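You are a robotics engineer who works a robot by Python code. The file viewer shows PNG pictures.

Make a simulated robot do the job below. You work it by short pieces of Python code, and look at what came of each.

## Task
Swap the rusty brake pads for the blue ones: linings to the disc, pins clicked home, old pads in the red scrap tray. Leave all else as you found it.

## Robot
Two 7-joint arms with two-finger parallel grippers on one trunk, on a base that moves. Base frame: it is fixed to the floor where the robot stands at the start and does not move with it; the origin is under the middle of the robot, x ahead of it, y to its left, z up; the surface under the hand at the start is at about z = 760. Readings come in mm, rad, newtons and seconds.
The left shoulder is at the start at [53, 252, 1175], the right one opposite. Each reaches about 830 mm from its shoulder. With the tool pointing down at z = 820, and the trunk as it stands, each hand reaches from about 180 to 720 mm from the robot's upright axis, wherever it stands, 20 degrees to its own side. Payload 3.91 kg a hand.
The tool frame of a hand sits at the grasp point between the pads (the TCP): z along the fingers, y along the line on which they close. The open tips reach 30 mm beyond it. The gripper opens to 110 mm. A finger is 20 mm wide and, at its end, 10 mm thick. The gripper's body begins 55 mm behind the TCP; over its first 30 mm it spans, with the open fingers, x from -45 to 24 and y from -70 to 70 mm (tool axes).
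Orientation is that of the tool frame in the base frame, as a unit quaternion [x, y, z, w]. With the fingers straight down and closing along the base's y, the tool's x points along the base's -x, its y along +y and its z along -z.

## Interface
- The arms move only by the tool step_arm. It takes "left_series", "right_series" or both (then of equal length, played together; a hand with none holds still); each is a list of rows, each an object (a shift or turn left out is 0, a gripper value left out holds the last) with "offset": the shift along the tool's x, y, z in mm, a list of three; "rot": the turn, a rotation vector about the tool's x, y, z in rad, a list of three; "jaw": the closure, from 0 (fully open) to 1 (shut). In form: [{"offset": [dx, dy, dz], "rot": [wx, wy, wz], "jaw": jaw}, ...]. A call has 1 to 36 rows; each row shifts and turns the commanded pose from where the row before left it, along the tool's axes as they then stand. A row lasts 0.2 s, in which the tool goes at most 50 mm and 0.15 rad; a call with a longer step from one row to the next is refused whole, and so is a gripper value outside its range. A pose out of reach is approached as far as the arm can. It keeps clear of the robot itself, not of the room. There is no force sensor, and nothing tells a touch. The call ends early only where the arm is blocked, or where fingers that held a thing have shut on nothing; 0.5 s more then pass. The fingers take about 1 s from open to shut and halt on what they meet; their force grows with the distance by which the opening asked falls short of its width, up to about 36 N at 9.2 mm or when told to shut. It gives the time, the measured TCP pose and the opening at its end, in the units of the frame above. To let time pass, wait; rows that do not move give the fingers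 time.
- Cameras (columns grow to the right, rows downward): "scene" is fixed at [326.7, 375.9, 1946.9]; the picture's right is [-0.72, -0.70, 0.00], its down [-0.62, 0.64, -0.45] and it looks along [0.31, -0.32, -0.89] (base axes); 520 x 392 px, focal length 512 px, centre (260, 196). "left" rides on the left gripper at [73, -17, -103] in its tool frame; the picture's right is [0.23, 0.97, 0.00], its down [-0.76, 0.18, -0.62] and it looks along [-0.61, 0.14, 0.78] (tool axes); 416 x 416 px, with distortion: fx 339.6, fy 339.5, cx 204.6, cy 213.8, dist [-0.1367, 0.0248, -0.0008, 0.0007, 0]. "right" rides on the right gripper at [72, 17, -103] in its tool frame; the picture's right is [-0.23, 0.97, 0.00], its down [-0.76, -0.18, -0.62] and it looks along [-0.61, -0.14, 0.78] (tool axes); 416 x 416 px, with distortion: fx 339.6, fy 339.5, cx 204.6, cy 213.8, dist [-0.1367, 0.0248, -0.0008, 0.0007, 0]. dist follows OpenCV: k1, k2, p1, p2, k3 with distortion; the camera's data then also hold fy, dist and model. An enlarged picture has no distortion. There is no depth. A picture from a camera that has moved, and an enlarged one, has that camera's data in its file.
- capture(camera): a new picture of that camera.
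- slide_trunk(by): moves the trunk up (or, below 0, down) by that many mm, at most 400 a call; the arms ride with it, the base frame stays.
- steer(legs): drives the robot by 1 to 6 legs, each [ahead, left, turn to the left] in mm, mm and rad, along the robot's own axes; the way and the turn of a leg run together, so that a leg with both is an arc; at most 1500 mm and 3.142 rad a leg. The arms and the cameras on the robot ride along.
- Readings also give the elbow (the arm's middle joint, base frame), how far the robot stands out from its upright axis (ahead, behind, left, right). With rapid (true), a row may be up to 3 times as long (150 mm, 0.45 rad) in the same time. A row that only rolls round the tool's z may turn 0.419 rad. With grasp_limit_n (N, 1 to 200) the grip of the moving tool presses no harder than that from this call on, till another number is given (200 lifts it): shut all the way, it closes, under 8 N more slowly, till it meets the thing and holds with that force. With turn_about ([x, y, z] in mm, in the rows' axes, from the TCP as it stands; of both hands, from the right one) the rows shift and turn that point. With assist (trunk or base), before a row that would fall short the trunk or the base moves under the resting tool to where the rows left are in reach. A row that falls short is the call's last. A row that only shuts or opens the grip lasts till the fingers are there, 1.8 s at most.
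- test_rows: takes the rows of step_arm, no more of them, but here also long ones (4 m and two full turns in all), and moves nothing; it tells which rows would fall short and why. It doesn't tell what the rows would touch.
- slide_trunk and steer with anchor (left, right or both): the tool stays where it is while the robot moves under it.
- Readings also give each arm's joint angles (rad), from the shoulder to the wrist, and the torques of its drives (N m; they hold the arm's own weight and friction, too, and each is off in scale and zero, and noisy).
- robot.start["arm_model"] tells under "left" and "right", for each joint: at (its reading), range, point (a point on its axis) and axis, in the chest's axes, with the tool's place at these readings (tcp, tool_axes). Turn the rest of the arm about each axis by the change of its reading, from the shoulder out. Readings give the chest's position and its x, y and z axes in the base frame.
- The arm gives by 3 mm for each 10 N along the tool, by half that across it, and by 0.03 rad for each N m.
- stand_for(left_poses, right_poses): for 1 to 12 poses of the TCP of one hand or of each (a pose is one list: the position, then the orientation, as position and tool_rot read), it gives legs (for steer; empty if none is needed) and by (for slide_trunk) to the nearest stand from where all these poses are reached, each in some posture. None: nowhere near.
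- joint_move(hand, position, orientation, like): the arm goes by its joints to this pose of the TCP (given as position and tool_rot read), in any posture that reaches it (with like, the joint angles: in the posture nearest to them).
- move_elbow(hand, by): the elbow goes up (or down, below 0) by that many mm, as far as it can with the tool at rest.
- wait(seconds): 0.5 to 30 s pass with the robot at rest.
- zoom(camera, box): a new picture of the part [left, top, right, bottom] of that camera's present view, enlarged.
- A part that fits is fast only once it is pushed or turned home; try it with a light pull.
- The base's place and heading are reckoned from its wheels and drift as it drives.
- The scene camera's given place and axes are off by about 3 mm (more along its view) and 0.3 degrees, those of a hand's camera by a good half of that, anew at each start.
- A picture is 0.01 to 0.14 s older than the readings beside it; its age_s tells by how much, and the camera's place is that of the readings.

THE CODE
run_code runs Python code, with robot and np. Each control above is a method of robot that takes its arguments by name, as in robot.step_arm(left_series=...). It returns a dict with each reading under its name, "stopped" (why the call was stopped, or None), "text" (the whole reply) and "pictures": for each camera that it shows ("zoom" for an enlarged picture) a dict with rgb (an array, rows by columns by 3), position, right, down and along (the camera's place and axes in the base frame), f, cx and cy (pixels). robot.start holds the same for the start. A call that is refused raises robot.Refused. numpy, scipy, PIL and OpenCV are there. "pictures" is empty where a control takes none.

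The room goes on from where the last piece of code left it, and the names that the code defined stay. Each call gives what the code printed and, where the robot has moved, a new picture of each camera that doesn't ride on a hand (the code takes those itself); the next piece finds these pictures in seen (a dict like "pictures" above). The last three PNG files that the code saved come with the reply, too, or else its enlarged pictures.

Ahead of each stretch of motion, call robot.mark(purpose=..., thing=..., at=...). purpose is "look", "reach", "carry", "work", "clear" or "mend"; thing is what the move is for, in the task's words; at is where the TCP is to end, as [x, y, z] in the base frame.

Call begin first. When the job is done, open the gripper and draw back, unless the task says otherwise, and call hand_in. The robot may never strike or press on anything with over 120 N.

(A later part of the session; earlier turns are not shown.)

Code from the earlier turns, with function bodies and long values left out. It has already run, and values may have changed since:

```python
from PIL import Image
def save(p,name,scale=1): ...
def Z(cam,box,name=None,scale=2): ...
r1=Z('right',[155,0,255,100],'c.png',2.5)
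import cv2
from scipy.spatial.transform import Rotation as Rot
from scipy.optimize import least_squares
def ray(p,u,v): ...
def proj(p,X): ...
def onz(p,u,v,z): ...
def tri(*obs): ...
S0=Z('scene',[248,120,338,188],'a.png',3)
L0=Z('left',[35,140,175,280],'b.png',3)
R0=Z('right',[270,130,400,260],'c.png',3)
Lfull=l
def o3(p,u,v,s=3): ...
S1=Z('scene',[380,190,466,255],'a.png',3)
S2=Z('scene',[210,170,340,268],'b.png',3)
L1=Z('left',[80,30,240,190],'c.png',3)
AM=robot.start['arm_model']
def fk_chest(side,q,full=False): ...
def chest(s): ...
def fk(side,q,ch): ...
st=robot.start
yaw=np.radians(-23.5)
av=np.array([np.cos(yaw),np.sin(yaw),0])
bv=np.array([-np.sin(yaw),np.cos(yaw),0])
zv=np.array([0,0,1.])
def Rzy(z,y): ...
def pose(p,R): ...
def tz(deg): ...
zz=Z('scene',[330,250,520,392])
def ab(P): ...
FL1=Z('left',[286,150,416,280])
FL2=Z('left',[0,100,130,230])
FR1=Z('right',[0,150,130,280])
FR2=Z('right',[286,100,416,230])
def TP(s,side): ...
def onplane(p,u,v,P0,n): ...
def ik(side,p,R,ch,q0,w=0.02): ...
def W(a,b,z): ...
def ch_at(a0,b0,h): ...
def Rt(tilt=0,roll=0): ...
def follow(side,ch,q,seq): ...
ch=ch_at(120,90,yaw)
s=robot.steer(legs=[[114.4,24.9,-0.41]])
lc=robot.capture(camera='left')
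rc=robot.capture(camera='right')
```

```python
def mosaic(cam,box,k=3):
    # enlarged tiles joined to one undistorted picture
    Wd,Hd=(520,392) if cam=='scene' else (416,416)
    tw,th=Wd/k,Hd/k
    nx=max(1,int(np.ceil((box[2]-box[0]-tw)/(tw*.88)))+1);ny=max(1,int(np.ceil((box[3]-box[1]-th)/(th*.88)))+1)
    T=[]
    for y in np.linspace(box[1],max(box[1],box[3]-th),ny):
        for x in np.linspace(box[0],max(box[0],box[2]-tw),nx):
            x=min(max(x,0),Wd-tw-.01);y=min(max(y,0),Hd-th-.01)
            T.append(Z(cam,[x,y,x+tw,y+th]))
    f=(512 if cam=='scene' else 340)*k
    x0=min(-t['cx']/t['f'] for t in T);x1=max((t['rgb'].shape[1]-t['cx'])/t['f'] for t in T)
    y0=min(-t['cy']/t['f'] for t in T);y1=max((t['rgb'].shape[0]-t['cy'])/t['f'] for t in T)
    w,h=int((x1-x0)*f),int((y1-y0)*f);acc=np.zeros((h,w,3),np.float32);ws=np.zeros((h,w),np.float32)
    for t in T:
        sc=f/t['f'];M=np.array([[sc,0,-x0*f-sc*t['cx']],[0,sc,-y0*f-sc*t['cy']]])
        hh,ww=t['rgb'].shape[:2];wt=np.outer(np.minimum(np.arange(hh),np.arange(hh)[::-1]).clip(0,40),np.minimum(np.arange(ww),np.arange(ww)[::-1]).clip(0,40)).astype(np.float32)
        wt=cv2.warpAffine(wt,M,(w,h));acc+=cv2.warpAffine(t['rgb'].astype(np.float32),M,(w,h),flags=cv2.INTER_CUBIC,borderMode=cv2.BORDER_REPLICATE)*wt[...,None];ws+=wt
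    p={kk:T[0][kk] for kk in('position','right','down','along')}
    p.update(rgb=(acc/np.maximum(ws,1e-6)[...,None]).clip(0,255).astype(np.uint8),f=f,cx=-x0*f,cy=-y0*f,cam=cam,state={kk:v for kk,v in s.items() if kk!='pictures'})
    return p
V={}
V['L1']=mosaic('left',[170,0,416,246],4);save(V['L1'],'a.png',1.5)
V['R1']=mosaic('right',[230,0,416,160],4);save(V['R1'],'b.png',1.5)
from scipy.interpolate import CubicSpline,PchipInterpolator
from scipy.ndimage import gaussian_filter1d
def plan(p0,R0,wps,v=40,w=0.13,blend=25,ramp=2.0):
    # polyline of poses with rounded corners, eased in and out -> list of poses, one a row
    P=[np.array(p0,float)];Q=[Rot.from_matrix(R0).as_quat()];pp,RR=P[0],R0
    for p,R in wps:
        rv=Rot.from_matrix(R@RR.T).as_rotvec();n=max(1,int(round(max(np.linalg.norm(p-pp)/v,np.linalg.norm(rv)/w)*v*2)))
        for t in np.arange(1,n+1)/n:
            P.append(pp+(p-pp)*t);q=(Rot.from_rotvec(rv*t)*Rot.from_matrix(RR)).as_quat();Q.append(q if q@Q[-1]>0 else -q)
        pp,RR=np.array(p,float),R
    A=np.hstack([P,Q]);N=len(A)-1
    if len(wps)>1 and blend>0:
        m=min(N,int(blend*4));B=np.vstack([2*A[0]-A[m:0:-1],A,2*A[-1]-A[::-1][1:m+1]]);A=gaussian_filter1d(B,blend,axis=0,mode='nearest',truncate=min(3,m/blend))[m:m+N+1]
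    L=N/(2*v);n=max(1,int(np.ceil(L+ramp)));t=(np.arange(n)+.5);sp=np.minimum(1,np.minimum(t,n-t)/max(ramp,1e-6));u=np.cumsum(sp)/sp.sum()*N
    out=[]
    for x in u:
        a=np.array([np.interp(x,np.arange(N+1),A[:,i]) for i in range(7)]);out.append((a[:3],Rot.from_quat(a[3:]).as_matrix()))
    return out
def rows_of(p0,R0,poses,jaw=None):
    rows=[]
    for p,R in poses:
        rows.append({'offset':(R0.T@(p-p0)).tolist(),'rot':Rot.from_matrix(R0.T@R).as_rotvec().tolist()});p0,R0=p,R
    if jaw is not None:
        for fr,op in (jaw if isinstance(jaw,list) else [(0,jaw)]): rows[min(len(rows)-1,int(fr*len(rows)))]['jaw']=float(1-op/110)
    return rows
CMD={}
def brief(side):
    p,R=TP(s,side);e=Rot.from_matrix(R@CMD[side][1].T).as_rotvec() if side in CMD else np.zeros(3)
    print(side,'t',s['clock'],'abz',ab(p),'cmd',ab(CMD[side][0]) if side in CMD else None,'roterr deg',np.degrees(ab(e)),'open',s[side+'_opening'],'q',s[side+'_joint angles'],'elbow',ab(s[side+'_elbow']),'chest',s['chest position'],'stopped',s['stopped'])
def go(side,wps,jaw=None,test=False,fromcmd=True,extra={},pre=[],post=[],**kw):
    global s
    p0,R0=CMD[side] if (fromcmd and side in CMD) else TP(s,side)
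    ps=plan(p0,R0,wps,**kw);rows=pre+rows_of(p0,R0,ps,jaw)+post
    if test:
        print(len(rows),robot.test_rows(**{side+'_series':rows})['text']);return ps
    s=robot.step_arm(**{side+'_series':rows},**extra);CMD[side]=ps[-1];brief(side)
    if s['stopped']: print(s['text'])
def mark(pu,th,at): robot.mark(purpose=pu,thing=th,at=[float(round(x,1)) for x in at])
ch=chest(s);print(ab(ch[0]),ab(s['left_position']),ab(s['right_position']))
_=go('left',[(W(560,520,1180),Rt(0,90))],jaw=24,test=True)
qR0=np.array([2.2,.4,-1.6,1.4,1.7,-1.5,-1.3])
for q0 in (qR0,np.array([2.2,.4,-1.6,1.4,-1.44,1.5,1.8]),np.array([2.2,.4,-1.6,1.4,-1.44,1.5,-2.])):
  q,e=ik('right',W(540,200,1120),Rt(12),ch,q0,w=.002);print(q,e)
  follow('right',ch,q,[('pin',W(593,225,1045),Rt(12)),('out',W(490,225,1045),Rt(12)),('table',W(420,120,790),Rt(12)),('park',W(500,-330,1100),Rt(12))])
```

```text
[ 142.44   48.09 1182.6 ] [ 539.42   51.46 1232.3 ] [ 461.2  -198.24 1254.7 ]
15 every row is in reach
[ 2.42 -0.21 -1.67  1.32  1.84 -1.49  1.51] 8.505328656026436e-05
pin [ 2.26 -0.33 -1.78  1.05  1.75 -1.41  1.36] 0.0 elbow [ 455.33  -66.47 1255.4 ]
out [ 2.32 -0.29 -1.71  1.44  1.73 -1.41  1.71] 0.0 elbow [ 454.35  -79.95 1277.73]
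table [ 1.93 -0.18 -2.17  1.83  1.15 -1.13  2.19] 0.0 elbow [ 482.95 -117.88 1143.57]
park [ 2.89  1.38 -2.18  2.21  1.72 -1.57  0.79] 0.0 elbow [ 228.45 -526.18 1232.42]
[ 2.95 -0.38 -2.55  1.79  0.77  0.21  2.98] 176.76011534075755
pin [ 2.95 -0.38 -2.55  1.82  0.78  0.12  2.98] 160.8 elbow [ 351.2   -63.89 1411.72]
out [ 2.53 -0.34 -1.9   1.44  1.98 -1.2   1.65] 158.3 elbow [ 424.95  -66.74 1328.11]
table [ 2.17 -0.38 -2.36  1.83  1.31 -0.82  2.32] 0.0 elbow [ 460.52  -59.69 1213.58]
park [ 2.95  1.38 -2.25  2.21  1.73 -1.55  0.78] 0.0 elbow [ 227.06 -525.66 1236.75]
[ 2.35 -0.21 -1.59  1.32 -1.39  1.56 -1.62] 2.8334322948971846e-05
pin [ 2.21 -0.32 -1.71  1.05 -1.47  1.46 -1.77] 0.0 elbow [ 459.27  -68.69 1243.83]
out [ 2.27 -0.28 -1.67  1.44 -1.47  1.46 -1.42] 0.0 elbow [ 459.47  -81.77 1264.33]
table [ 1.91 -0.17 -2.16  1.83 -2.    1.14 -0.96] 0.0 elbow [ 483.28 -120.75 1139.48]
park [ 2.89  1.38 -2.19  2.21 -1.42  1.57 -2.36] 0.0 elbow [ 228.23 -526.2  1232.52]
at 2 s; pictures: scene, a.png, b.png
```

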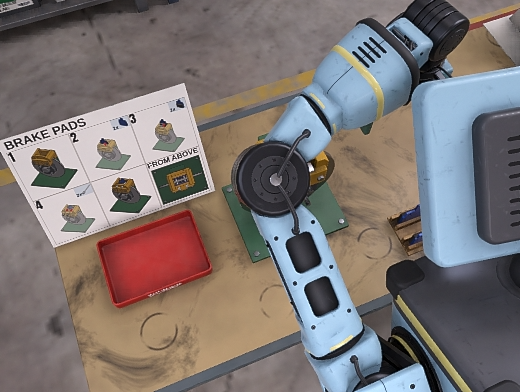

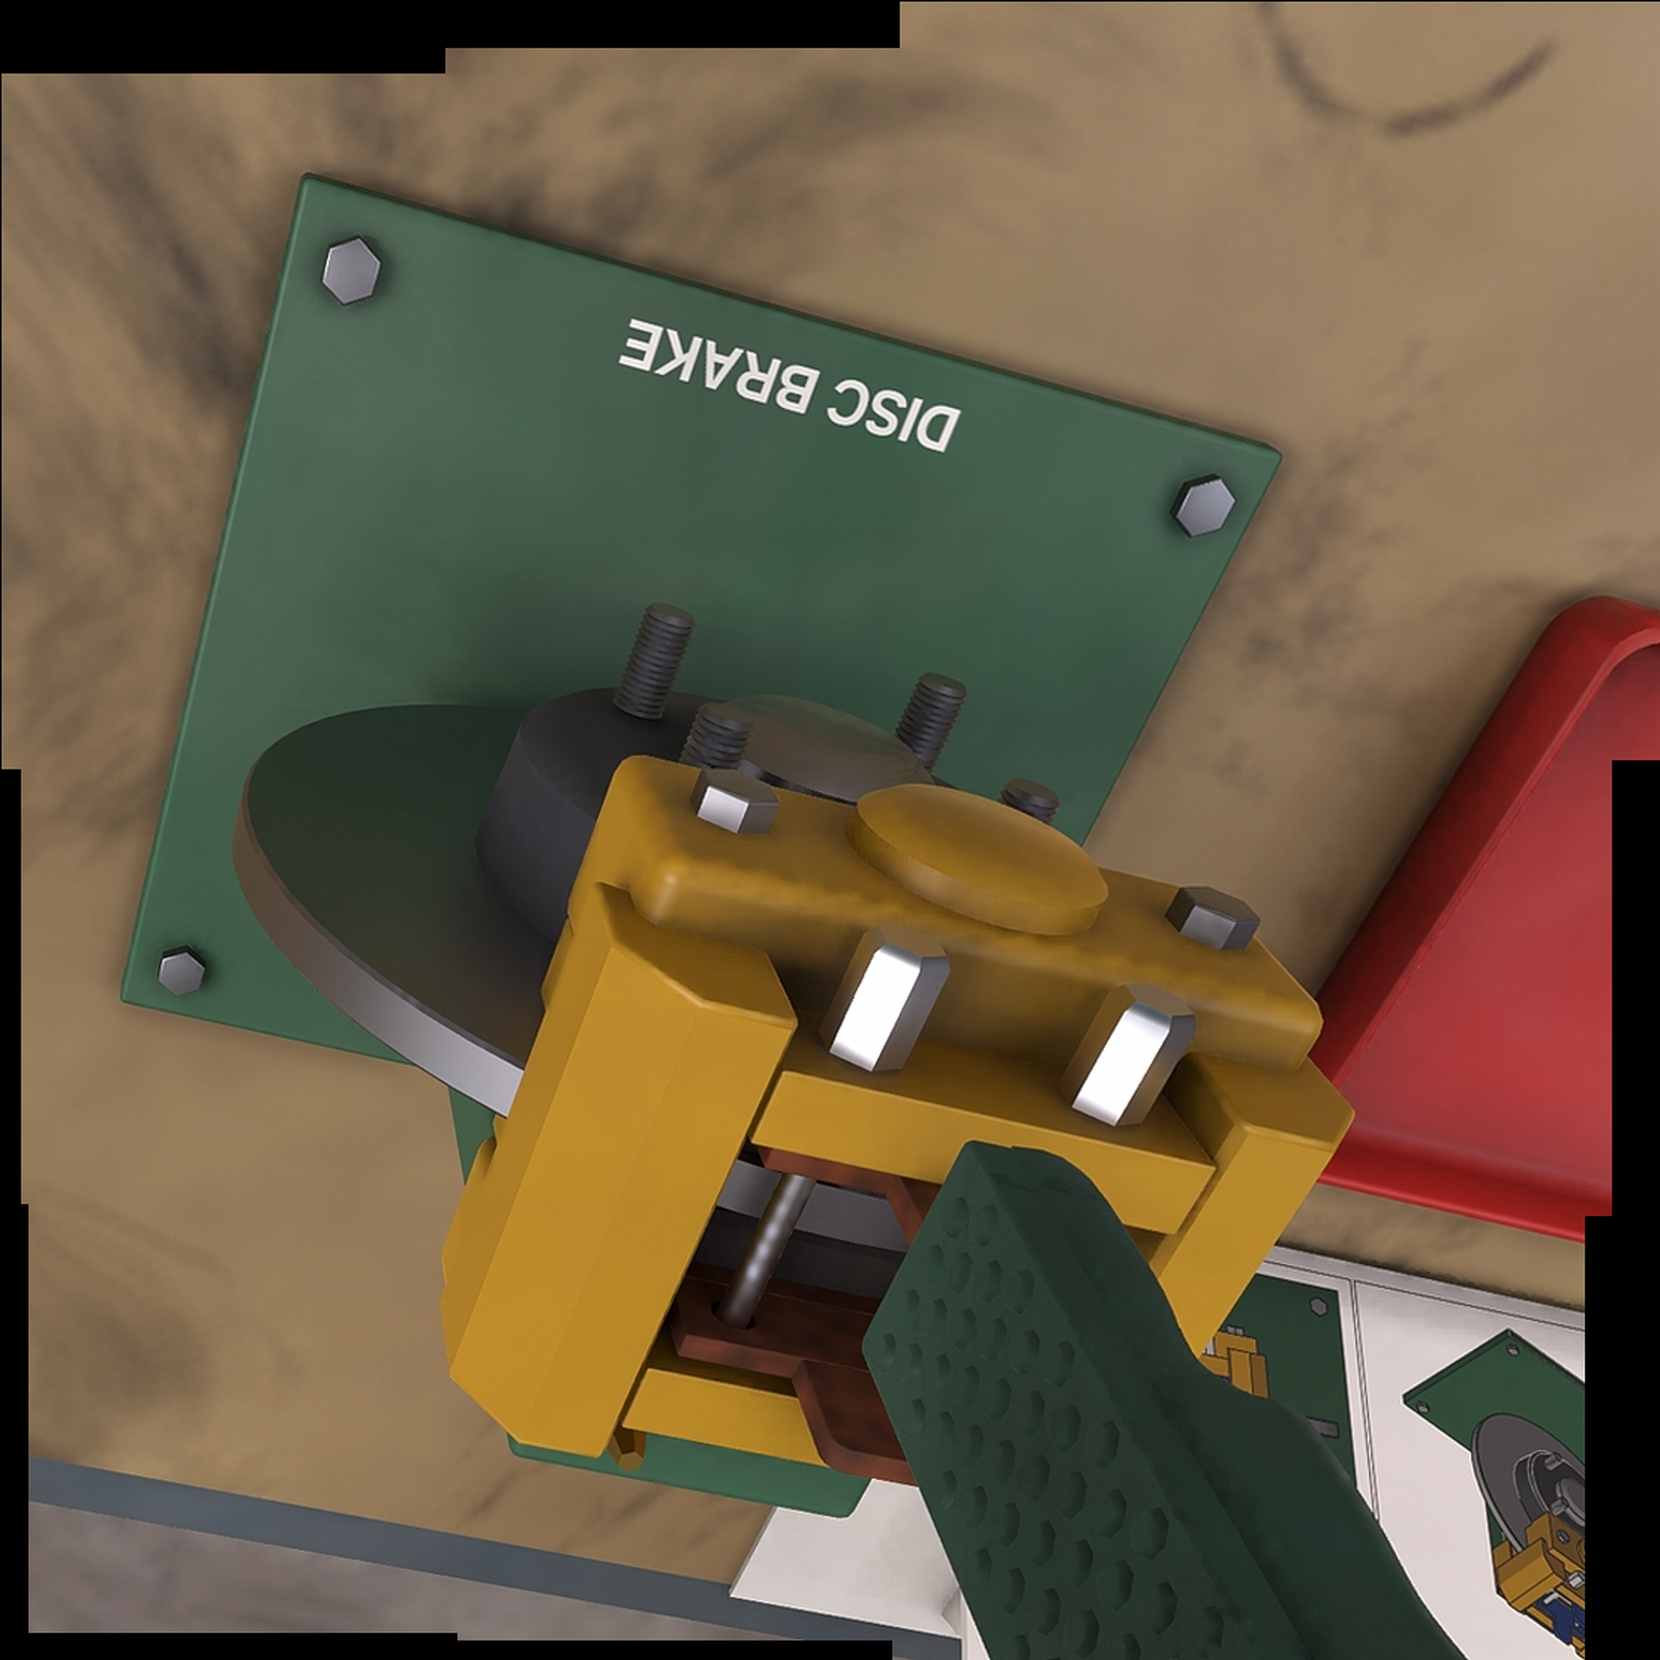

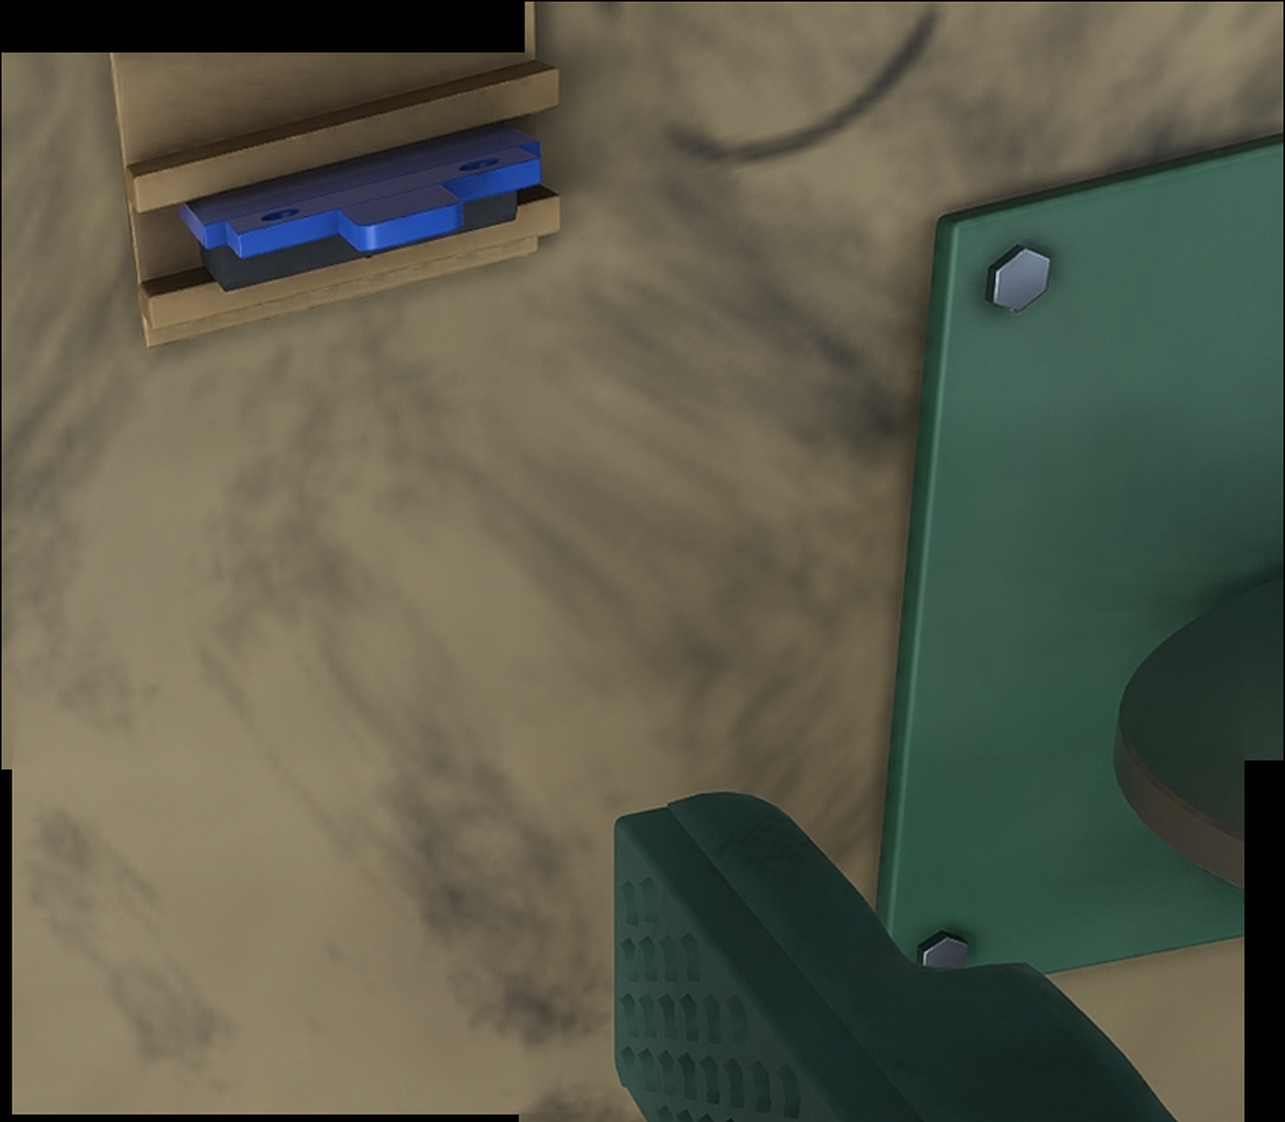

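```python
for n,p,R in [('pinL',W(593,232,1045),Rt(12)),('pinL+',W(600,235,1045),Rt(10)),('pinL20',W(593,232,1045),Rt(20)),('preL',W(570,225,1110),Rt(12)),('outL',W(490,232,1045),Rt(12)),('pinR',W(593,187,1045),Rt(12)),('outR',W(490,187,1045),Rt(12)),('table',W(420,120,790),Rt(12)),('park',W(500,-330,1100),Rt(12))]:
    r_=robot.stand_for(right_poses=[pose(p,R)]);print('R',n,r_['legs'],r_['by'])
for n,p,R in [('pinL',W(593,232,1045),Rt(12)),('over',W(664,210,1160),Rt(0,90)),('over-',W(664,210,1160),Rt(0,-90)),('grip',W(664,210,1070),Rt(0,90)),('tray',W(630,550,860),Rt(20,90)),('rack',W(426,-83,860),Rt(0,90)),('rack2',W(488,-83,860),Rt(0,90)),('rack2up',W(488,-83,960),Rt(0,90))]:
    r_=robot.stand_for(left_poses=[pose(p,R)]);print('L',n,r_['legs'],r_['by'])
def tlong(side,wps):
    p0,R0=TP(s,side);print(robot.test_rows(**{side+'_series':rows_of(p0,R0,wps)})['text'])
tlong('left',[(W(560,520,1180),Rt(0,90)),(W(664,210,1160),Rt(0,90)),(W(664,210,1070),Rt(0,90)),(W(664,210,1160),Rt(0,90)),(W(630,520,1150),Rt(0,90)),(W(630,550,860),Rt(30,90)),(W(470,300,1100),Rt(0,90)),(W(426,-83,960),Rt(0,90)),(W(426,-83,860),Rt(0,90)),(W(488,-83,860),Rt(0,90)),(W(488,-83,960),Rt(0,90)),(W(520,0,1150),Rt(0,0)),(W(664,210,1160),Rt(0,-90)),(W(664,210,1070),Rt(0,-90))])
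tlong('right',[(W(570,225,1110),Rt(12))])
```

```text
R pinL [[75.0, 75.0, 0.0]] 0.0
R pinL+ [[150.0, 75.0, 0.0]] 0.0
R pinL20 [[75.0, 75.0, 0.0]] 0.0
R preL [[150.0, 75.0, 0.0]] 0.0
R outL [[0.0, 75.0, 0.0]] 0.0
R pinR [[150.0, 0.0, 0.0]] 0.0
R outR [] 0.0
R table [] 0.0
R park [] 0.0
L pinL [] 0.0
L over [[75.0, 0.0, 0.0]] 0.0
L over- [[75.0, 0.0, 0.0]] 0.0
L grip [] 0.0
L tray [] 0.0
L rack [] 0.0
L rack2 [] -100.0
L rack2up [] 0.0
every row is in reach
right hand would fall short: row 1 (row 1: joint 2 at its end (1 is at the shoulder); short by 318.0 mm and 0.14 rad; no clear posture reaches the last pose from here; it does with the base 141.0 mm ahead and 141.0 to the left; with assist the robot looks for a place from which the rows are in reach)
at 2 s; pictures: scene
```

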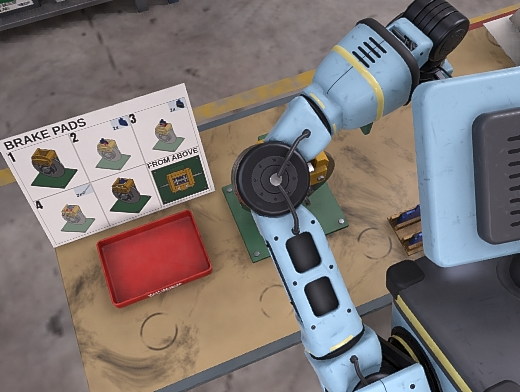

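```python
V.update(S0=S0,S2=S2,L0=L0,L0b=L1,R0=R0,FL1=FL1,FL2=FL2,FR1=FR1,FR2=FR2,r1=r1,S1=S1)
for k in('S0','S2','S1'): V[k].update(cam='scene',grp='S')
for k in('L0','L0b','FL1','FL2'): V[k].update(cam='left',state=st,grp='L0',old=True)
for k in('R0','FR1','FR2','r1'): V[k].update(cam='right',state=st,grp='R0',old=True)
OBS=[]
def add(view,scale,sig=1.5,**pts):
    for n,(u,v) in pts.items(): OBS.append((view,n,(u+.5)/scale-.5,(v+.5)/scale-.5,sig/scale))
add('S0',3,2,FL=(567,877),FR=(1164,663),BL=(522,783),BR=(1118,573),rFL=(366,463),rFR=(951,261),rBL=(325,374),rBR=(908,175),ridL=(697,860),ridR=(1036,740),endL=(760,1027),endR=(1100,906),brLi=(585,934),brRi=(1203,709),brLo=(455,975),brRo=(1325,670),brRc=(1396,705),brLc=(358,1078))
add('L0',3,2,FL=(951,889),FR=(436,629),BL=(906,945),BR=(394,692),ridR=(568,656),ridL=(861,805),endL=(938,680),endR=(650,524),brLi=(996,860),brRi=(452,582),brLo=(1089,909),brRo=(335,522),brRc=(290,402))
add('R0',3,2,brRi=(872,975),brRo=(772,964),brRc=(650,878),boFL=(1194,50))
add('S2',3,boRL=(230,234),boFL=(560,1001));add('L0b',3,boFR=(197,291),boFL=(1044,884));add('R1',1.5,boFR=(1022,279))
add('L1',1.5,FR=(784,1072),FL=(1215,1166),BR=(751,1142),BL=(1174,1234),rFR=(651,1369),rBR=(623,1426),boFR=(351,272),boFL=(1206,508),boRR=(180,973),ridR=(872,1070),ridL=(1115,1124),brRi=(795,1022),brRo=(702,1001),brRc=(612,943),brLi=(1246,1125),brLo=(1335,1146))
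PAR={'ca':(608,50),'cb':(205,50),'cz':(1035,50),'cyaw':(0,.1),'w':(39,5),'t':(14,5),'D':(76,9),'ba1':(-55,50),'ba2':(130,50),'bb':(115,20),'bz':(-260,50),'pb':(22,5),'ra':(0,1),'rz':(-8,9),'ea':(-20,9),'pz':(-14,9),'bra':(-4,9),'bri':(39,9),'bro':(55,9),'brc':(70,9),'brz':(0,3),'brcz':(-18,9),'ox':(0,4),'oy':(0,4),'oyaw':(0,.008)}
for c,sp,sr in(('scene',3,.005),('left',1.7,.003),('right',1.7,.003)):
    for i in range(3): PAR[f'{c}p{i}']=(0,sp*(1.6 if i==2 else 1));PAR[f'{c}r{i}']=(0,sr)
def model(x):
    M={}
    for sd,g in(('L',1),('R',-1)):
        w=g*x['w'];M['F'+sd]=(0,w,0);M['B'+sd]=(x['t'],w,0);M['rF'+sd]=(x['D']-x['t'],w,0);M['rB'+sd]=(x['D'],w,0)
        M['boF'+sd]=(x['ba1'],g*x['bb'],x['bz']);M['boR'+sd]=(x['ba2'],g*x['bb'],x['bz'])
        M['rid'+sd]=(x['ra'],g*x['pb'],x['rz']);M['end'+sd]=(x['ea'],g*x['pb'],x['pz'])
        M['br'+sd+'i']=(x['bra'],g*x['bri'],x['brz']);M['br'+sd+'o']=(x['bra'],g*x['bro'],x['brz']);M['br'+sd+'c']=(x['bra'],g*x['brc'],x['brcz'])
    for n in FREE: M[n]=(x[n+'_a'],x[n+'_b'],x[n+'_z'])
    return M
FREE=[]
def Rz_(t): c,s_=np.cos(t),np.sin(t);return np.array([[c,-s_,0],[s_,c,0],[0,0,1]])
def C2W(P,x=None):
    x=x or FIT;return W(x['ca'],x['cb'],x['cz'])+np.array(P,float)@Rz_(yaw+x['cyaw']).T
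def W2C(P,x=None):
    x=x or FIT;return (np.array(P,float)-W(x['ca'],x['cb'],x['cz']))@Rz_(yaw+x['cyaw'])
def cam(name,x=None):
    x=x or FIT;p=V[name] if isinstance(name,str) else name;c=p['cam'];g=p.get('grp',name if isinstance(name,str) else '')
    A=np.stack([p['right'],p['down'],p['along']],1);U,_,Vt=np.linalg.svd(A);A=U@Vt
    o=p['position']+A@[x[f'{c}p{i}']+x.get(f'{g}_np{i}',0) for i in range(3)]
    A=A@cv2.Rodrigues(np.array([x[f'{c}r{i}']+x.get(f'{g}_nr{i}',0) for i in range(3)],float))[0]
    if p.get('old'): Rr=Rz_(x['oyaw']);o=Rr@o+[x['ox'],x['oy'],0];A=Rr@A
    q=dict(p);q.update(position=o,right=A[:,0],down=A[:,1],along=A[:,2]);return q
EXTRA=[]
def bundle(verbose=True):
    global FIT,COV
    for v in {o[0] for o in OBS}:
        if V[v]['cam']!='scene':
            g=V[v].get('grp',v)
            for i in range(3): PAR.setdefault(f'{g}_np{i}',(0,.25));PAR.setdefault(f'{g}_nr{i}',(0,.0012))
    K=list(PAR);m=np.array([PAR[k][0] for k in K],float);sg=np.array([PAR[k][1] for k in K],float)
    byv={}
    for o in OBS: byv.setdefault(o[0],[]).append(o)
    def f(z,rep=False):
        x=dict(zip(K,m+z*sg));M=model(x);r=[z]
        for v,os in byv.items():
            e=(proj(cam(v,x),C2W([M[o[1]] for o in os],x))-[[o[2],o[3]] for o in os])/np.array([[o[4]] for o in os]);r.append(e.ravel())
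            if rep: print(v,'rms %.2f'%np.sqrt((e**2).mean()),{o[1]:np.round(ee,1).tolist() for o,ee in zip(os,e) if np.abs(ee).max()>2})
        for fn in EXTRA:
            r.append(fn(x))
            if rep: print('extra',np.round(r[-1],1))
        return np.concatenate(r)
    z0=np.array([(globals().get('FIT',{}).get(k,PAR[k][0])-PAR[k][0])/PAR[k][1] for k in K])
    r=least_squares(f,z0,loss='soft_l1',f_scale=2.5);FIT=dict(zip(K,m+r.x*sg));sd=np.sqrt(np.diag(np.linalg.inv(r.jac.T@r.jac)))*sg
    if verbose:
        f(r.x,True);print(', '.join(f'{k}={FIT[k]:.{4 if PAR[k][1]<.2 else 2}f}±{e:.{4 if PAR[k][1]<.2 else 2}f}' for k,e in zip(K,sd) if '_n' not in k))
bundle()
```

```text
S0 rms 0.74 {}
L0 rms 0.68 {}
R0 rms 0.93 {}
S2 rms 0.39 {}
L0b rms 0.30 {}
R1 rms 0.15 {}
L1 rms 0.73 {}
ca=602.01±2.05, cb=197.01±1.71, cz=1039.98±2.71, cyaw=-0.0017±0.0026, w=38.63±0.21, t=13.47±0.16, D=74.71±0.45, ba1=-56.79±0.61, ba2=131.51±1.24, bb=114.43±0.68, bz=-266.25±1.90, pb=22.06±0.14, ra=-0.84±0.21, rz=-6.04±0.31, ea=-20.66±0.35, pz=-13.93±0.50, bra=-7.90±0.18, bri=40.12±0.23, bro=55.98±0.31, brc=68.07±0.37, brz=-0.36±0.25, brcz=-16.69±0.34, ox=-1.26±1.01, oy=-0.27±1.59, oyaw=0.0020±0.0024, scenep0=2.04±2.44, scener0=-0.0018±0.0018, scenep1=-0.08±1.99, scener1=0.0063±0.0019, scenep2=-1.17±3.79, scener2=-0.0019±0.0025, leftp0=0.53±1.26, leftr0=0.0014±0.0017, leftp1=1.04±1.28, leftr1=0.0022±0.0020, leftp2=1.34±2.12, leftr2=0.0013±0.0020, rightp0=-0.26±1.43, rightr0=0.0009±0.0024, rightp1=-0.77±1.35, rightr1=-0.0008±0.0023, rightp2=-0.33±2.17, rightr2=0.0001±0.0023
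at 2 s; pictures: none, as the robot has not moved
```

```python
PAR.update(fw=(10,.6),fz=(29.5,1),fo=(0,.8),fx=(0,.2))
FOBS=[('FL2',2,-1,1,483,115),('FL2',2,-1,-1,489,364),('FL1',2,1,1,1064-832,114),('FL1',2,1,-1,959-832,320),('FR1',2,-1,1,522,121),('FR1',2,-1,-1,628,323),('FR2',2,1,1,1082-832,123),('FR2',2,1,-1,1079-832,366)]
def fing(x):
    r=[];cs={}
    for v,sc,sy,sx,u,w_ in FOBS:
        if v not in cs: cs[v]=cam(dict(V[v],old=False,grp=''),x)
        p=cs[v];T,R=TP(p['state'],p['cam']);op=p['state'][p['cam']+'_opening']
        r.append((proj(p,T+R@[sx*x['fw']+x['fx'],sy*(op/2+x['fo']),x['fz']])[0]-[(u+.5)/sc-.5,(w_+.5)/sc-.5])/(p['f']*.25/150))
    return np.concatenate(r)
EXTRA=[fing];bundle()
def RC(tilt=0,roll=0): return Rz_(FIT['cyaw'])@Rt(tilt,roll)
TH=10
mark('reach','left pin',C2W([-24,22,9]))
go('left',[(C2W([-55,22,120]),RC(TH)),(C2W([-36,22,55]),RC(TH))],jaw=[(0.2,34)])
V['L2']=mosaic('left',[60,20,360,290],3);save(V['L2'],'a.png',1.5)
```

```text
S0 rms 0.74 {}
L0 rms 0.68 {}
R0 rms 0.94 {}
S2 rms 0.40 {}
L0b rms 0.37 {}
R1 rms 0.18 {}
L1 rms 0.72 {}
extra [ 0.3 -0.1 -0.3 -0.2  0.2  0.5 -0.2 -0.2 -0.2 -0.3  0.4 -0.3 -0.6  0.   0.6  0.3]
ca=602.09±1.20, cb=197.01±0.82, cz=1040.14±1.98, cyaw=-0.0028±0.0021, w=38.56±0.15, t=13.44±0.15, D=74.58±0.35, ba1=-56.73±0.55, ba2=131.20±1.08, bb=114.20±0.48, bz=-265.57±1.49, pb=22.02±0.11, ra=-0.84±0.21, rz=-6.02±0.31, ea=-20.63±0.34, pz=-13.89±0.50, bra=-7.89±0.18, bri=40.05±0.18, bro=55.88±0.22, brc=67.94±0.27, brz=-0.36±0.25, brcz=-16.66±0.33, ox=-0.68±0.78, oy=-0.80±1.36, oyaw=0.0025±0.0023, scenep0=1.52±1.99, scener0=-0.0016±0.0017, scenep1=-0.20±1.77, scener1=0.0068±0.0017, scenep2=0.63±2.71, scener2=-0.0009±0.0021, leftp0=0.86±0.31, leftr0=0.0013±0.0016, leftp1=0.96±0.59, leftr1=0.0016±0.0017, leftp2=1.76±1.44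, leftr2=0.0025±0.0014, rightp0=0.70±0.35, rightr0=0.0011±0.0019, rightp1=-1.34±0.61, rightr1=-0.0007±0.0019, rightp2=0.76±1.46, rightr2=0.0011±0.0015, fw=9.83±0.14, fz=29.15±0.90, fo=0.52±0.55, fx=0.00±0.20
left t 4.3 abz [ 566.81  219.19 1096.3 ] cmd [ 566.15  219.11 1095.14] roterr deg [-0.08  0.26  0.15] open 33.9 q [2.316, 0.735, -1.649, 1.993, 1.707, -1.552, 1.251] elbow [ 411.01  504.53 1262.6 ] chest [149.5, -12.4, 1182.6] stopped None
at 4 s; pictures: scene, a.png
```

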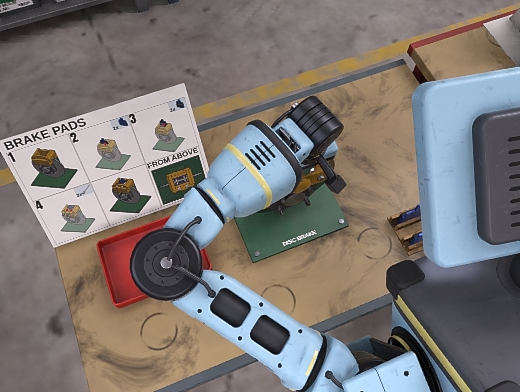

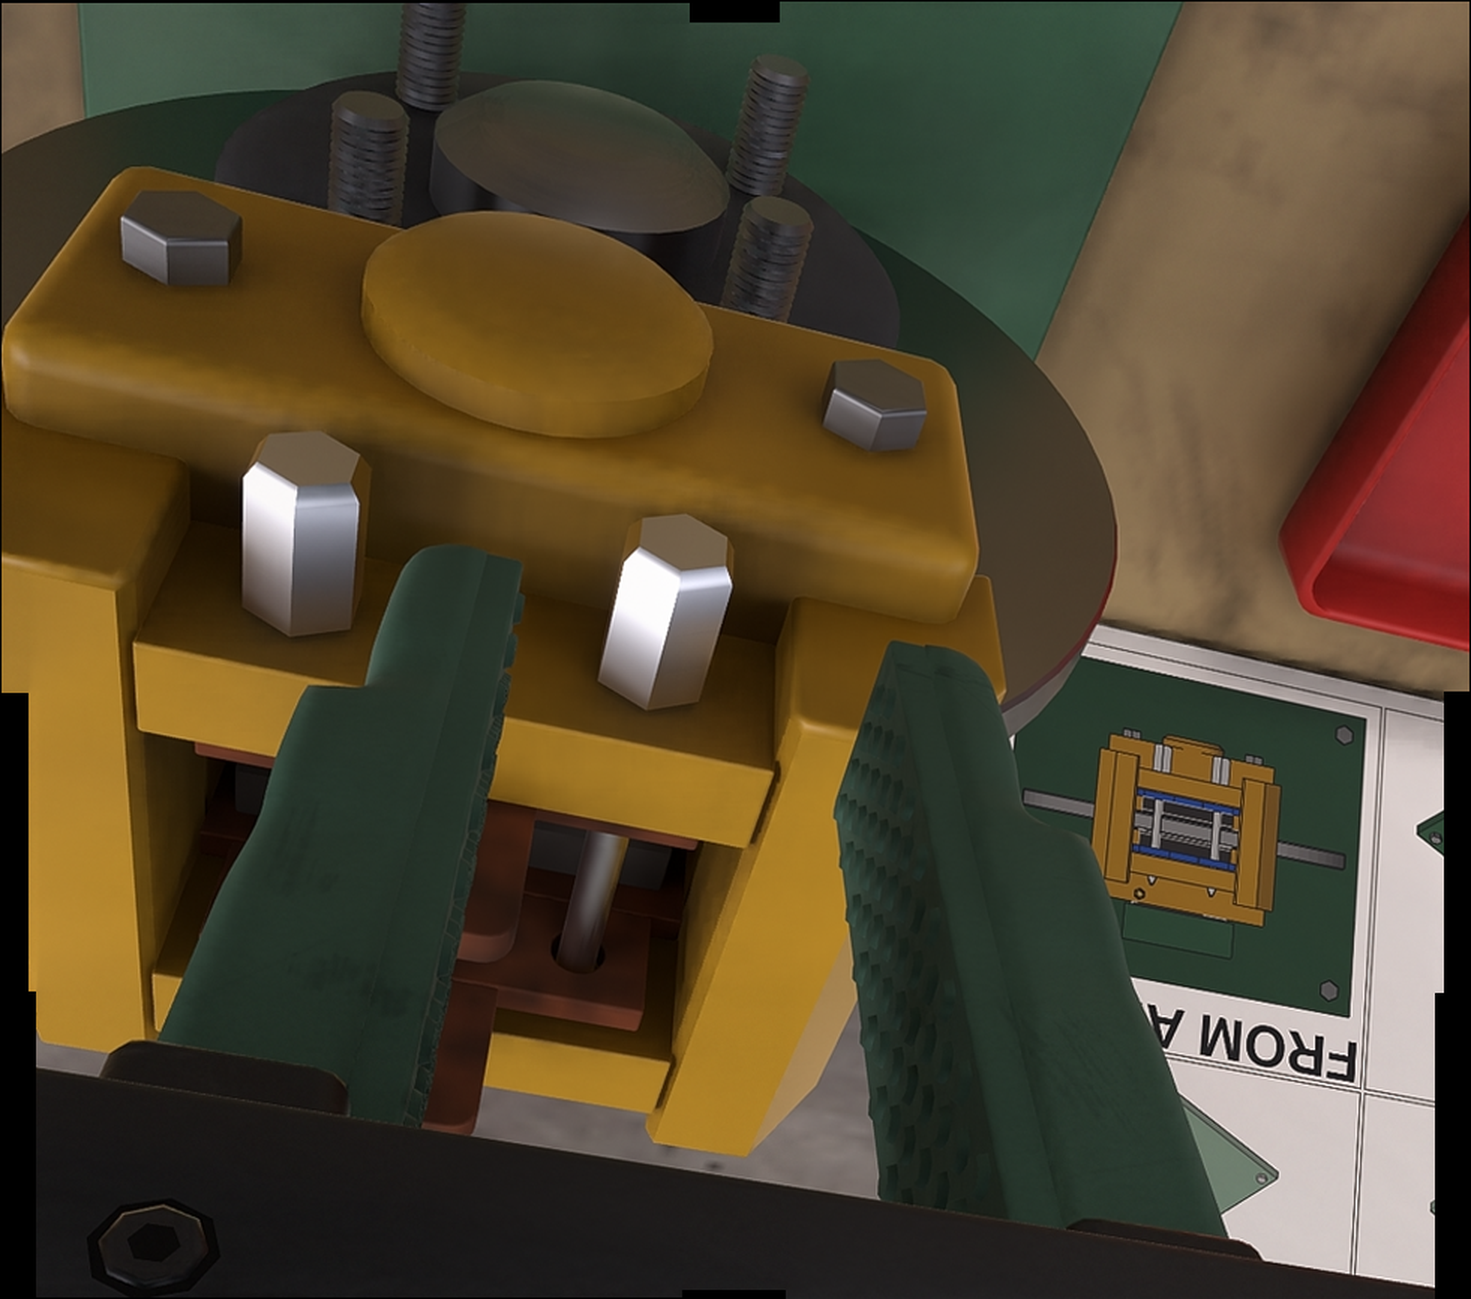

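```python
add('L2',1.5,FR=(135,642),FL=(773,770),BR=(139,731),BL=(748,845),rFR=(154,972),rBR=(157,1030),rFL=(670,1064),rBL=(652,1111),ridR=(291,635),ridL=(647,709),endR=(307,459),endL=(683,543))
add('L2',1.5,3,brRi=(117,588),brLi=(795,718))
FOBS+=[('L2',1.5,-1,1,522,561),('L2',1.5,1,1,889,641),('L2',1.5,1,-1,834,803)]
bundle()
def cplane(view,u,v,sc,axis,val):
    p=cam(view);n=np.zeros(3);n[axis]=1
    return W2C(onplane(*o3(p,u,v,sc),C2W(n*val),C2W(n)-C2W(n*0)))
for uv in [(243,599),(291,635),(351,628),(599,680),(647,709),(699,703)]: print(cplane('L2',*uv,1.5,0,FIT['ra']))
for uv in [(190,520),(780,642)]: print('housing',cplane('L2',*uv,1.5,0,0))
def ctri(*obs):
    X,e=tri(*[o3(cam(v),u,w_,sc) for v,u,w_,sc in obs]);return W2C(X),np.round(e,2)
print('far pad holeL',ctri(('L2',578,953,1.5),('S0',508,519,3)))
print('far pad holeR',ctri(('L1',733,1315,1.5),('S0',838,405,3),('L0',412,866,3)))
print('far pad shoulder L',ctri(('L2',643,1012,1.5),('S0',428,503,3)))
print('far pad shoulder R',ctri(('L1',688,1333,1.5),('S0',926,333,3)))
print(W2C(s['left_position']))
```

```text
S0 rms 0.73 {'brRi': [-0.3, 2.0]}
L0 rms 0.76 {'brLi': [-2.1, -0.7]}
R0 rms 1.02 {}
S2 rms 0.52 {}
L0b rms 0.36 {}
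R1 rms 0.14 {}
L1 rms 0.75 {}
L2 rms 0.93 {'brLi': [1.9, 2.2]}
extra [-1.1 -0.  -1.4 -0.6 -2.2 -0.7 -2.  -1.6 -0.2 -0.3  0.3 -0.6 -0.6  0.4  0.5  0.3  4.7  1.1  2.9 -0.1  1.9  2.9]
ca=602.48±0.74, cb=196.43±0.34, cz=1040.61±1.18, cyaw=-0.0050±0.0018, w=38.47±0.10, t=13.46±0.12, D=74.53±0.26, ba1=-56.39±0.48, ba2=131.26±0.90, bb=114.08±0.31, bz=-265.55±1.15, pb=21.96±0.08, ra=-0.77±0.21, rz=-6.05±0.28, ea=-20.57±0.30, pz=-13.51±0.45, bra=-7.79±0.17, bri=39.90±0.13, bro=55.74±0.15, brc=67.78±0.19, brz=-0.36±0.24, brcz=-16.62±0.32, ox=-0.06±0.68, oy=-1.08±1.28, oyaw=0.0021±0.0021, scenep0=1.82±1.79, scener0=-0.0018±0.0016, scenep1=-1.47±1.71, scener1=0.0070±0.0016, scenep2=2.69±2.16, scener2=0.0009±0.0018, leftp0=1.58±0.27, leftr0=0.0017±0.0015, leftp1=1.30±0.59, leftr1=-0.0005±0.0014, leftp2=2.18±1.05, leftr2=0.0043±0.0013, rightp0=0.64±0.32, rightr0=0.0003±0.0017, rightp1=-1.45±0.62, rightr1=-0.0001±0.0017, rightp2=1.55±1.00, rightr2=0.0007±0.0015, fw=9.73±0.11, fz=28.85±0.88, fo=0.13±0.32, fx=0.01±0.20
[ -0.77 -28.65 -11.07]
[ -0.77 -21.8   -6.19]
[ -0.77 -15.32  -9.82]
[-0.77 15.63 -9.7 ]
[-0.77 22.03 -6.02]
[-0.77 28.54 -9.25]
housing [  0.   -38.76 -25.58]
housing [ -0.    39.22 -26.52]
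far pad holeL (array([ 55.01,  22.05, -13.38]), array([0.23, 0.23]))
far pad holeR (array([ 55.26, -21.83, -13.82]), array([0.13, 0.26, 0.28]))
far pad shoulder L (array([55.42, 32.81, -4.17]), array([0., 0.]))
far pad shoulder R (array([ 55.  , -32.66,  -4.2 ]), array([0.08, 0.08]))
[-35.79  22.58  55.69]
at 4 s; pictures: none, as the robot has not moved
```

```python
PZ=-13.6
mark('reach','left pin',C2W([-21.2,22,9.9]))
go('left',[(C2W([-21.2,22,9.9]),RC(3))],jaw=24,fromcmd=False,v=18)
print(W2C(s['left_position']))
V['L3']=mosaic('left',[60,60,330,290],3);save(V['L3'],'a.png',1.5)
```

```text
left t 5.7 abz [ 579.5   219.59 1048.3 ] cmd [ 581.39  218.54 1050.51] roterr deg [-0.01 -0.28 -0.12] open 23.8 q [2.213, 0.698, -1.682, 1.897, 1.709, -1.532, 1.18] elbow [ 427.31  493.63 1238.7 ] chest [149.6, -12.5, 1182.6] stopped None
[-23.1   23.04   7.69]
at 6 s; pictures: scene, a.png
```

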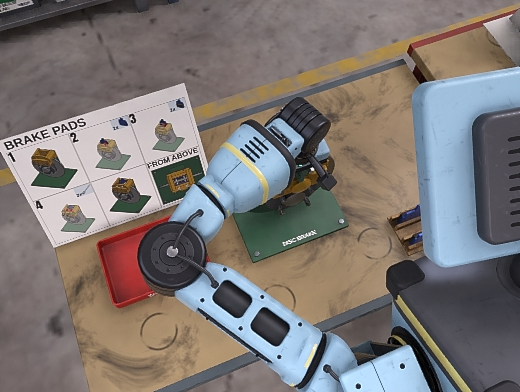

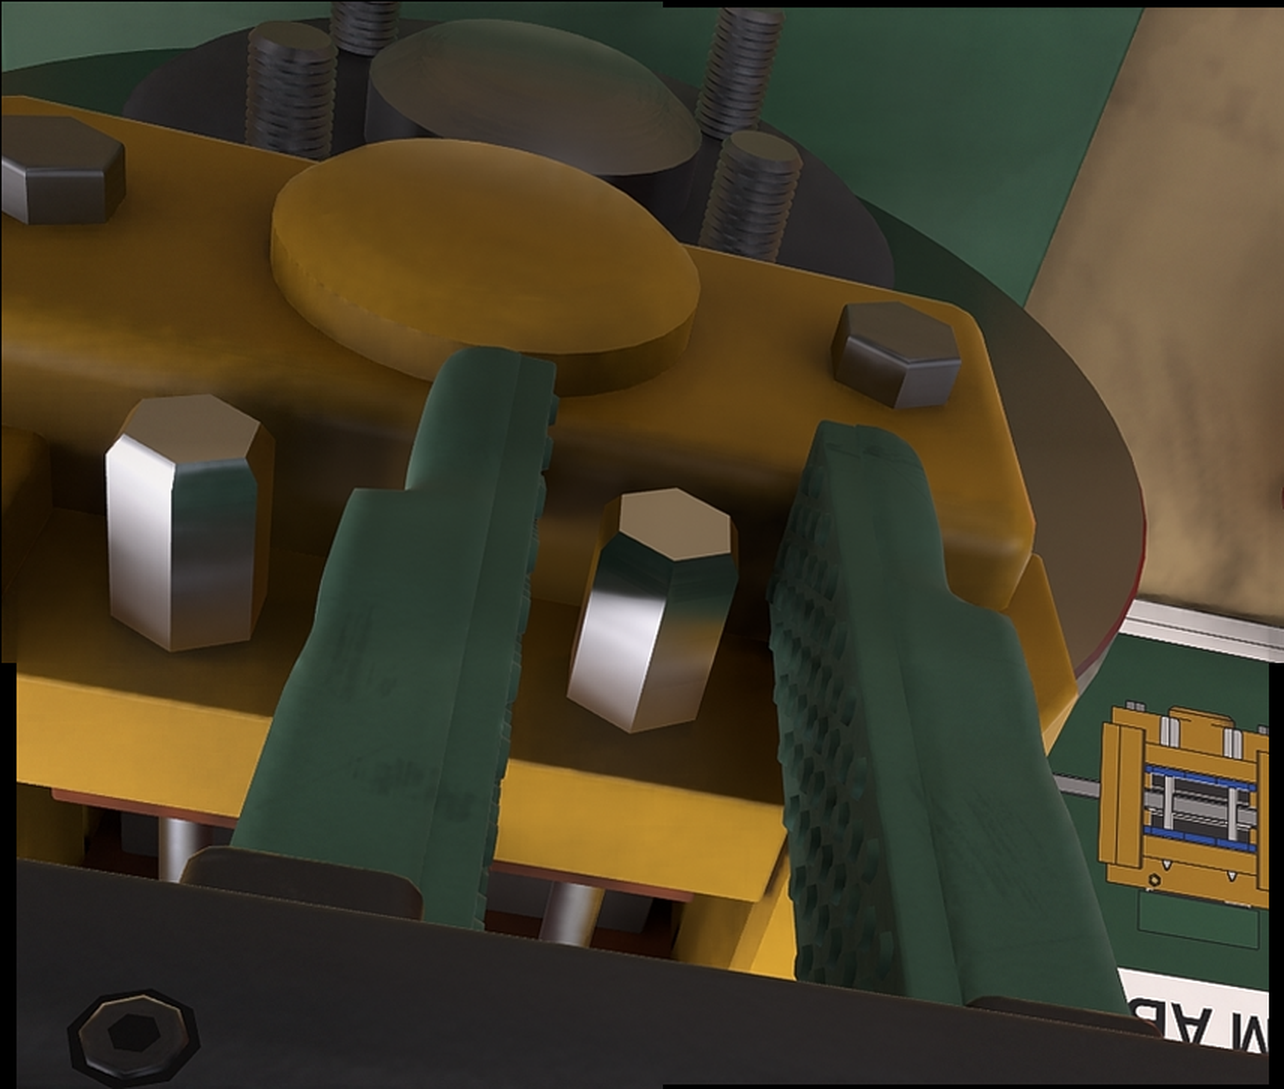

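```python
add('L3',1.5,ridR=(171,651),ridL=(632,732),endR=(190,428),endL=(675,524),BL=(763,901))
add('L3',1.5,sL=(896,408),sR=(29,223),padNL=(692,901),padNR=(52,799))
add('L2',1.5,sL=(874,449),sR=(168,284),padNL=(696,848),padNR=(195,753))
add('L1',1.5,sL=(1215,948),sR=(738,831));add('L0',3,2,sL=(1118,628),sR=(541,308))
def free(n,P):
    FREE.append(n)
    for k,v in zip('abz',P): PAR[n+'_'+k]=(v,20)
free('sL',(-18,46,-40));free('sR',(-18,-46,-40));free('padNL',(20,33,-4));free('padNR',(20,-33,-4))
FOBS+=[('L3',1.5,-1,1,556,362),('L3',1.5,1,1,821,420)]
PAR['fyc']=(0,1)
def fing(x):
    r=[];cs={}
    for v,sc,sy,sx,u,w_ in FOBS:
        if v not in cs: cs[v]=cam(dict(V[v],old=False,grp=''),x)
        p=cs[v];T,R=TP(p['state'],p['cam']);op=p['state'][p['cam']+'_opening']
        r.append((proj(p,T+R@[sx*x['fw']+x['fx'],sy*(op/2+x['fo'])+(x['fyc'] if op<100 else 0),x['fz']])[0]-[(u+.5)/sc-.5,(w_+.5)/sc-.5])/(p['f']*.25/150))
    return np.concatenate(r)
EXTRA=[fing];bundle()
def noise():
    for g in sorted({k.split('_n')[0] for k in PAR if '_np' in k}): print(g,np.array([FIT[f'{g}_np{i}'] for i in range(3)]),np.array([FIT[f'{g}_nr{i}'] for i in range(3)])*1000)
noise()
for k in('L0','L1','L2','L3'):
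    T,R=TP(V[k]['state'],'left');print(R.T@(V[k]['position']-T),1000*R.T@V[k]['along'],1000*R.T@V[k]['right'],V[k]['state']['left_tool_rot'])
```

```text
S0 rms 0.72 {'brRi': [-0.3, 2.1]}
L0 rms 0.88 {'brRc': [-2.0, 0.3]}
R0 rms 0.97 {}
S2 rms 0.44 {}
L0b rms 0.38 {}
R1 rms 0.10 {}
L1 rms 0.74 {}
L2 rms 0.82 {'brLi': [2.1, 2.2]}
L3 rms 0.74 {'BL': [-2.4, -0.3]}
extra [ 0.3  1.4 -0.2 -0.2 -0.5  1.  -0.1 -0.8 -0.1  0.2 -0.1 -0.9 -0.5  0.8  0.6 -0.3 -2.   0.9 -0.3  0.5 -0.8  2.8  2.8 -4.3  1.7 -5. ]
ca=601.56±0.55, cb=196.13±0.26, cz=1041.66±1.02, cyaw=-0.0034±0.0017, w=38.45±0.09, t=13.43±0.12, D=74.42±0.24, ba1=-56.52±0.45, ba2=130.75±0.84, bb=113.80±0.28, bz=-264.64±1.06, pb=21.95±0.07, ra=-0.75±0.20, rz=-6.08±0.25, ea=-20.67±0.27, pz=-13.27±0.40, bra=-7.79±0.17, bri=39.85±0.12, bro=55.68±0.14, brc=67.70±0.18, brz=-0.35±0.23, brcz=-16.59±0.32, ox=0.05±0.66, oy=-1.28±1.24, oyaw=0.0027±0.0020, scenep0=2.45±1.77, scener0=-0.0016±0.0016, scenep1=-1.04±1.67, scener1=0.0072±0.0016, scenep2=2.72±1.95, scener2=-0.0006±0.0017, leftp0=0.94±0.26, leftr0=0.0017±0.0014, leftp1=1.07±0.57, leftr1=0.0011±0.0014, leftp2=1.22±0.85, leftr2=0.0039±0.0013, rightp0=0.64±0.31, rightr0=0.0009±0.0017, rightp1=-1.28±0.60, rightr1=-0.0002±0.0017, rightp2=0.42±0.84, rightr2=0.0010±0.0015, fw=9.67±0.10, fz=29.10±0.83, fo=0.67±0.20, fx=-0.01±0.20, sL_a=-19.27±0.40, sL_b=47.00±0.29, sL_z=-46.98±0.76, sR_a=-20.89±0.27, sR_b=-45.75±0.16, sR_z=-43.99±0.43, padNL_a=19.08±2.94, padNL_b=32.70±0.61, padNL_z=-3.72±2.85, padNR_a=18.94±2.52, padNR_b=-32.72±0.80, padNR_z=-3.40±2.45, fyc=-1.60±0.20
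L0 [-0.04 -0.08  0.07] [ 0.31 -0.45 -0.58]
L1 [-0.1   0.12 -0.02] [-0.07 -0.02  0.08]
L2 [ 0.28  0.17 -0.16] [-0.69  1.11  0.65]
L3 [-0.15 -0.18  0.12] [ 0.69 -0.53  0.42]
R0 [ 0.04  0.01 -0.  ] [-0.34 -0.01  0.08]
R1 [ 0.   -0.02 -0.01] [ 0.39  0.11 -0.15]
[  73.63  -16.46 -103.37] [-607.09  143.05  781.61] [227.15 973.75  -1.75] [-0.001, 1.0, -0.001, 0.0]
[  72.01  -16.93 -102.9 ] [-605.79  142.74  782.7 ] [230.6  973.03   1.1 ] [0.203, 0.979, 0.0, 0.0]
[  72.84  -17.   -101.46] [-606.88  140.8   782.13] [228.21 973.56   1.82] [0.203, 0.976, -0.018, 0.083]
[  72.13  -18.15 -103.5 ] [-606.52  142.93  782.08] [228.93 973.36  -0.35] [0.207, 0.978, -0.006, 0.028]
at 6 s; pictures: none, as the robot has not moved
```

```python
def mount(side):
    g=1 if side=='left' else -1
    al=np.array([-.6066,g*.1425,.7821]);ri=np.array([g*.2287,.9735,0]);al/=np.linalg.norm(al);ri-=al*(ri@al);ri/=np.linalg.norm(ri)
    return np.array([72.5,-17*g,-103.]),np.stack([ri,np.cross(al,ri),al],1)
def TC(p,side=None):
    side=side or p['cam'];t,A=mount(side);B=np.stack([p['right'],p['down'],p['along']],1);U,_,Vt=np.linalg.svd(B);R=U@Vt@A.T
    return np.array(p['position'])-R@t,R
def now(side): return TC(robot.capture(camera=side)['pictures'][side],side)
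for v,sc,sy,sx,u,w_ in FOBS:
    p=cam(dict(V[v],old=False,grp=''));T,R=TC(V[v])
    print(v,sy,sx,V[v]['state'][p['cam']+'_opening'],R.T@(onplane(*o3(p,u,w_,sc),T+R[:,0]*sx*9.7,R[:,0])-T))
for k in('L2','L3'): print(W2C(TC(V[k])[0]),np.degrees(Rot.from_matrix(TC(V[k])[1]@RC(0).T).as_rotvec()@Rz_(yaw)))
for k in('R0','R1'):
    T,R=TP(V[k]['state'],'right');print(R.T@(V[k]['position']-T),1000*R.T@V[k]['along'],1000*R.T@V[k]['right'])
```

```text
FL2 -1 1 109.9 [  9.7 -55.8  27.6]
FL2 -1 -1 109.9 [ -9.7  -55.64  27.53]
FL1 1 1 109.9 [ 9.7 54.1 28.1]
FL1 1 -1 109.9 [-9.7  54.04 27.69]
FR1 -1 1 110.0 [  9.7  -57.11  33.23]
FR1 -1 -1 110.0 [ -9.7  -56.89  32.39]
FR2 1 1 110.0 [ 9.7  55.41 32.5 ]
FR2 1 -1 110.0 [-9.7  54.94 32.02]
L2 -1 1 33.9 [  9.7  -18.52  27.56]
L2 1 1 33.9 [ 9.7  16.23 27.16]
L2 1 -1 33.9 [-9.7  16.51 28.5 ]
L3 -1 1 23.8 [  9.7  -13.58  27.72]
L3 1 1 23.8 [ 9.7  11.55 27.39]
[-34.86  22.72  53.07] [-0.2  -9.76  0.16]
[-21.81  22.29   7.16] [-0.01 -3.28 -0.19]
[  72.04   17.46 -105.5 ] [-607.08 -140.59  782.1 ] [-225.05  974.35    0.5 ]
[  69.73   17.58 -104.83] [-605.68 -142.29  782.93] [-226.6   974.      1.64]
at 6 s; pictures: none, as the robot has not moved
```

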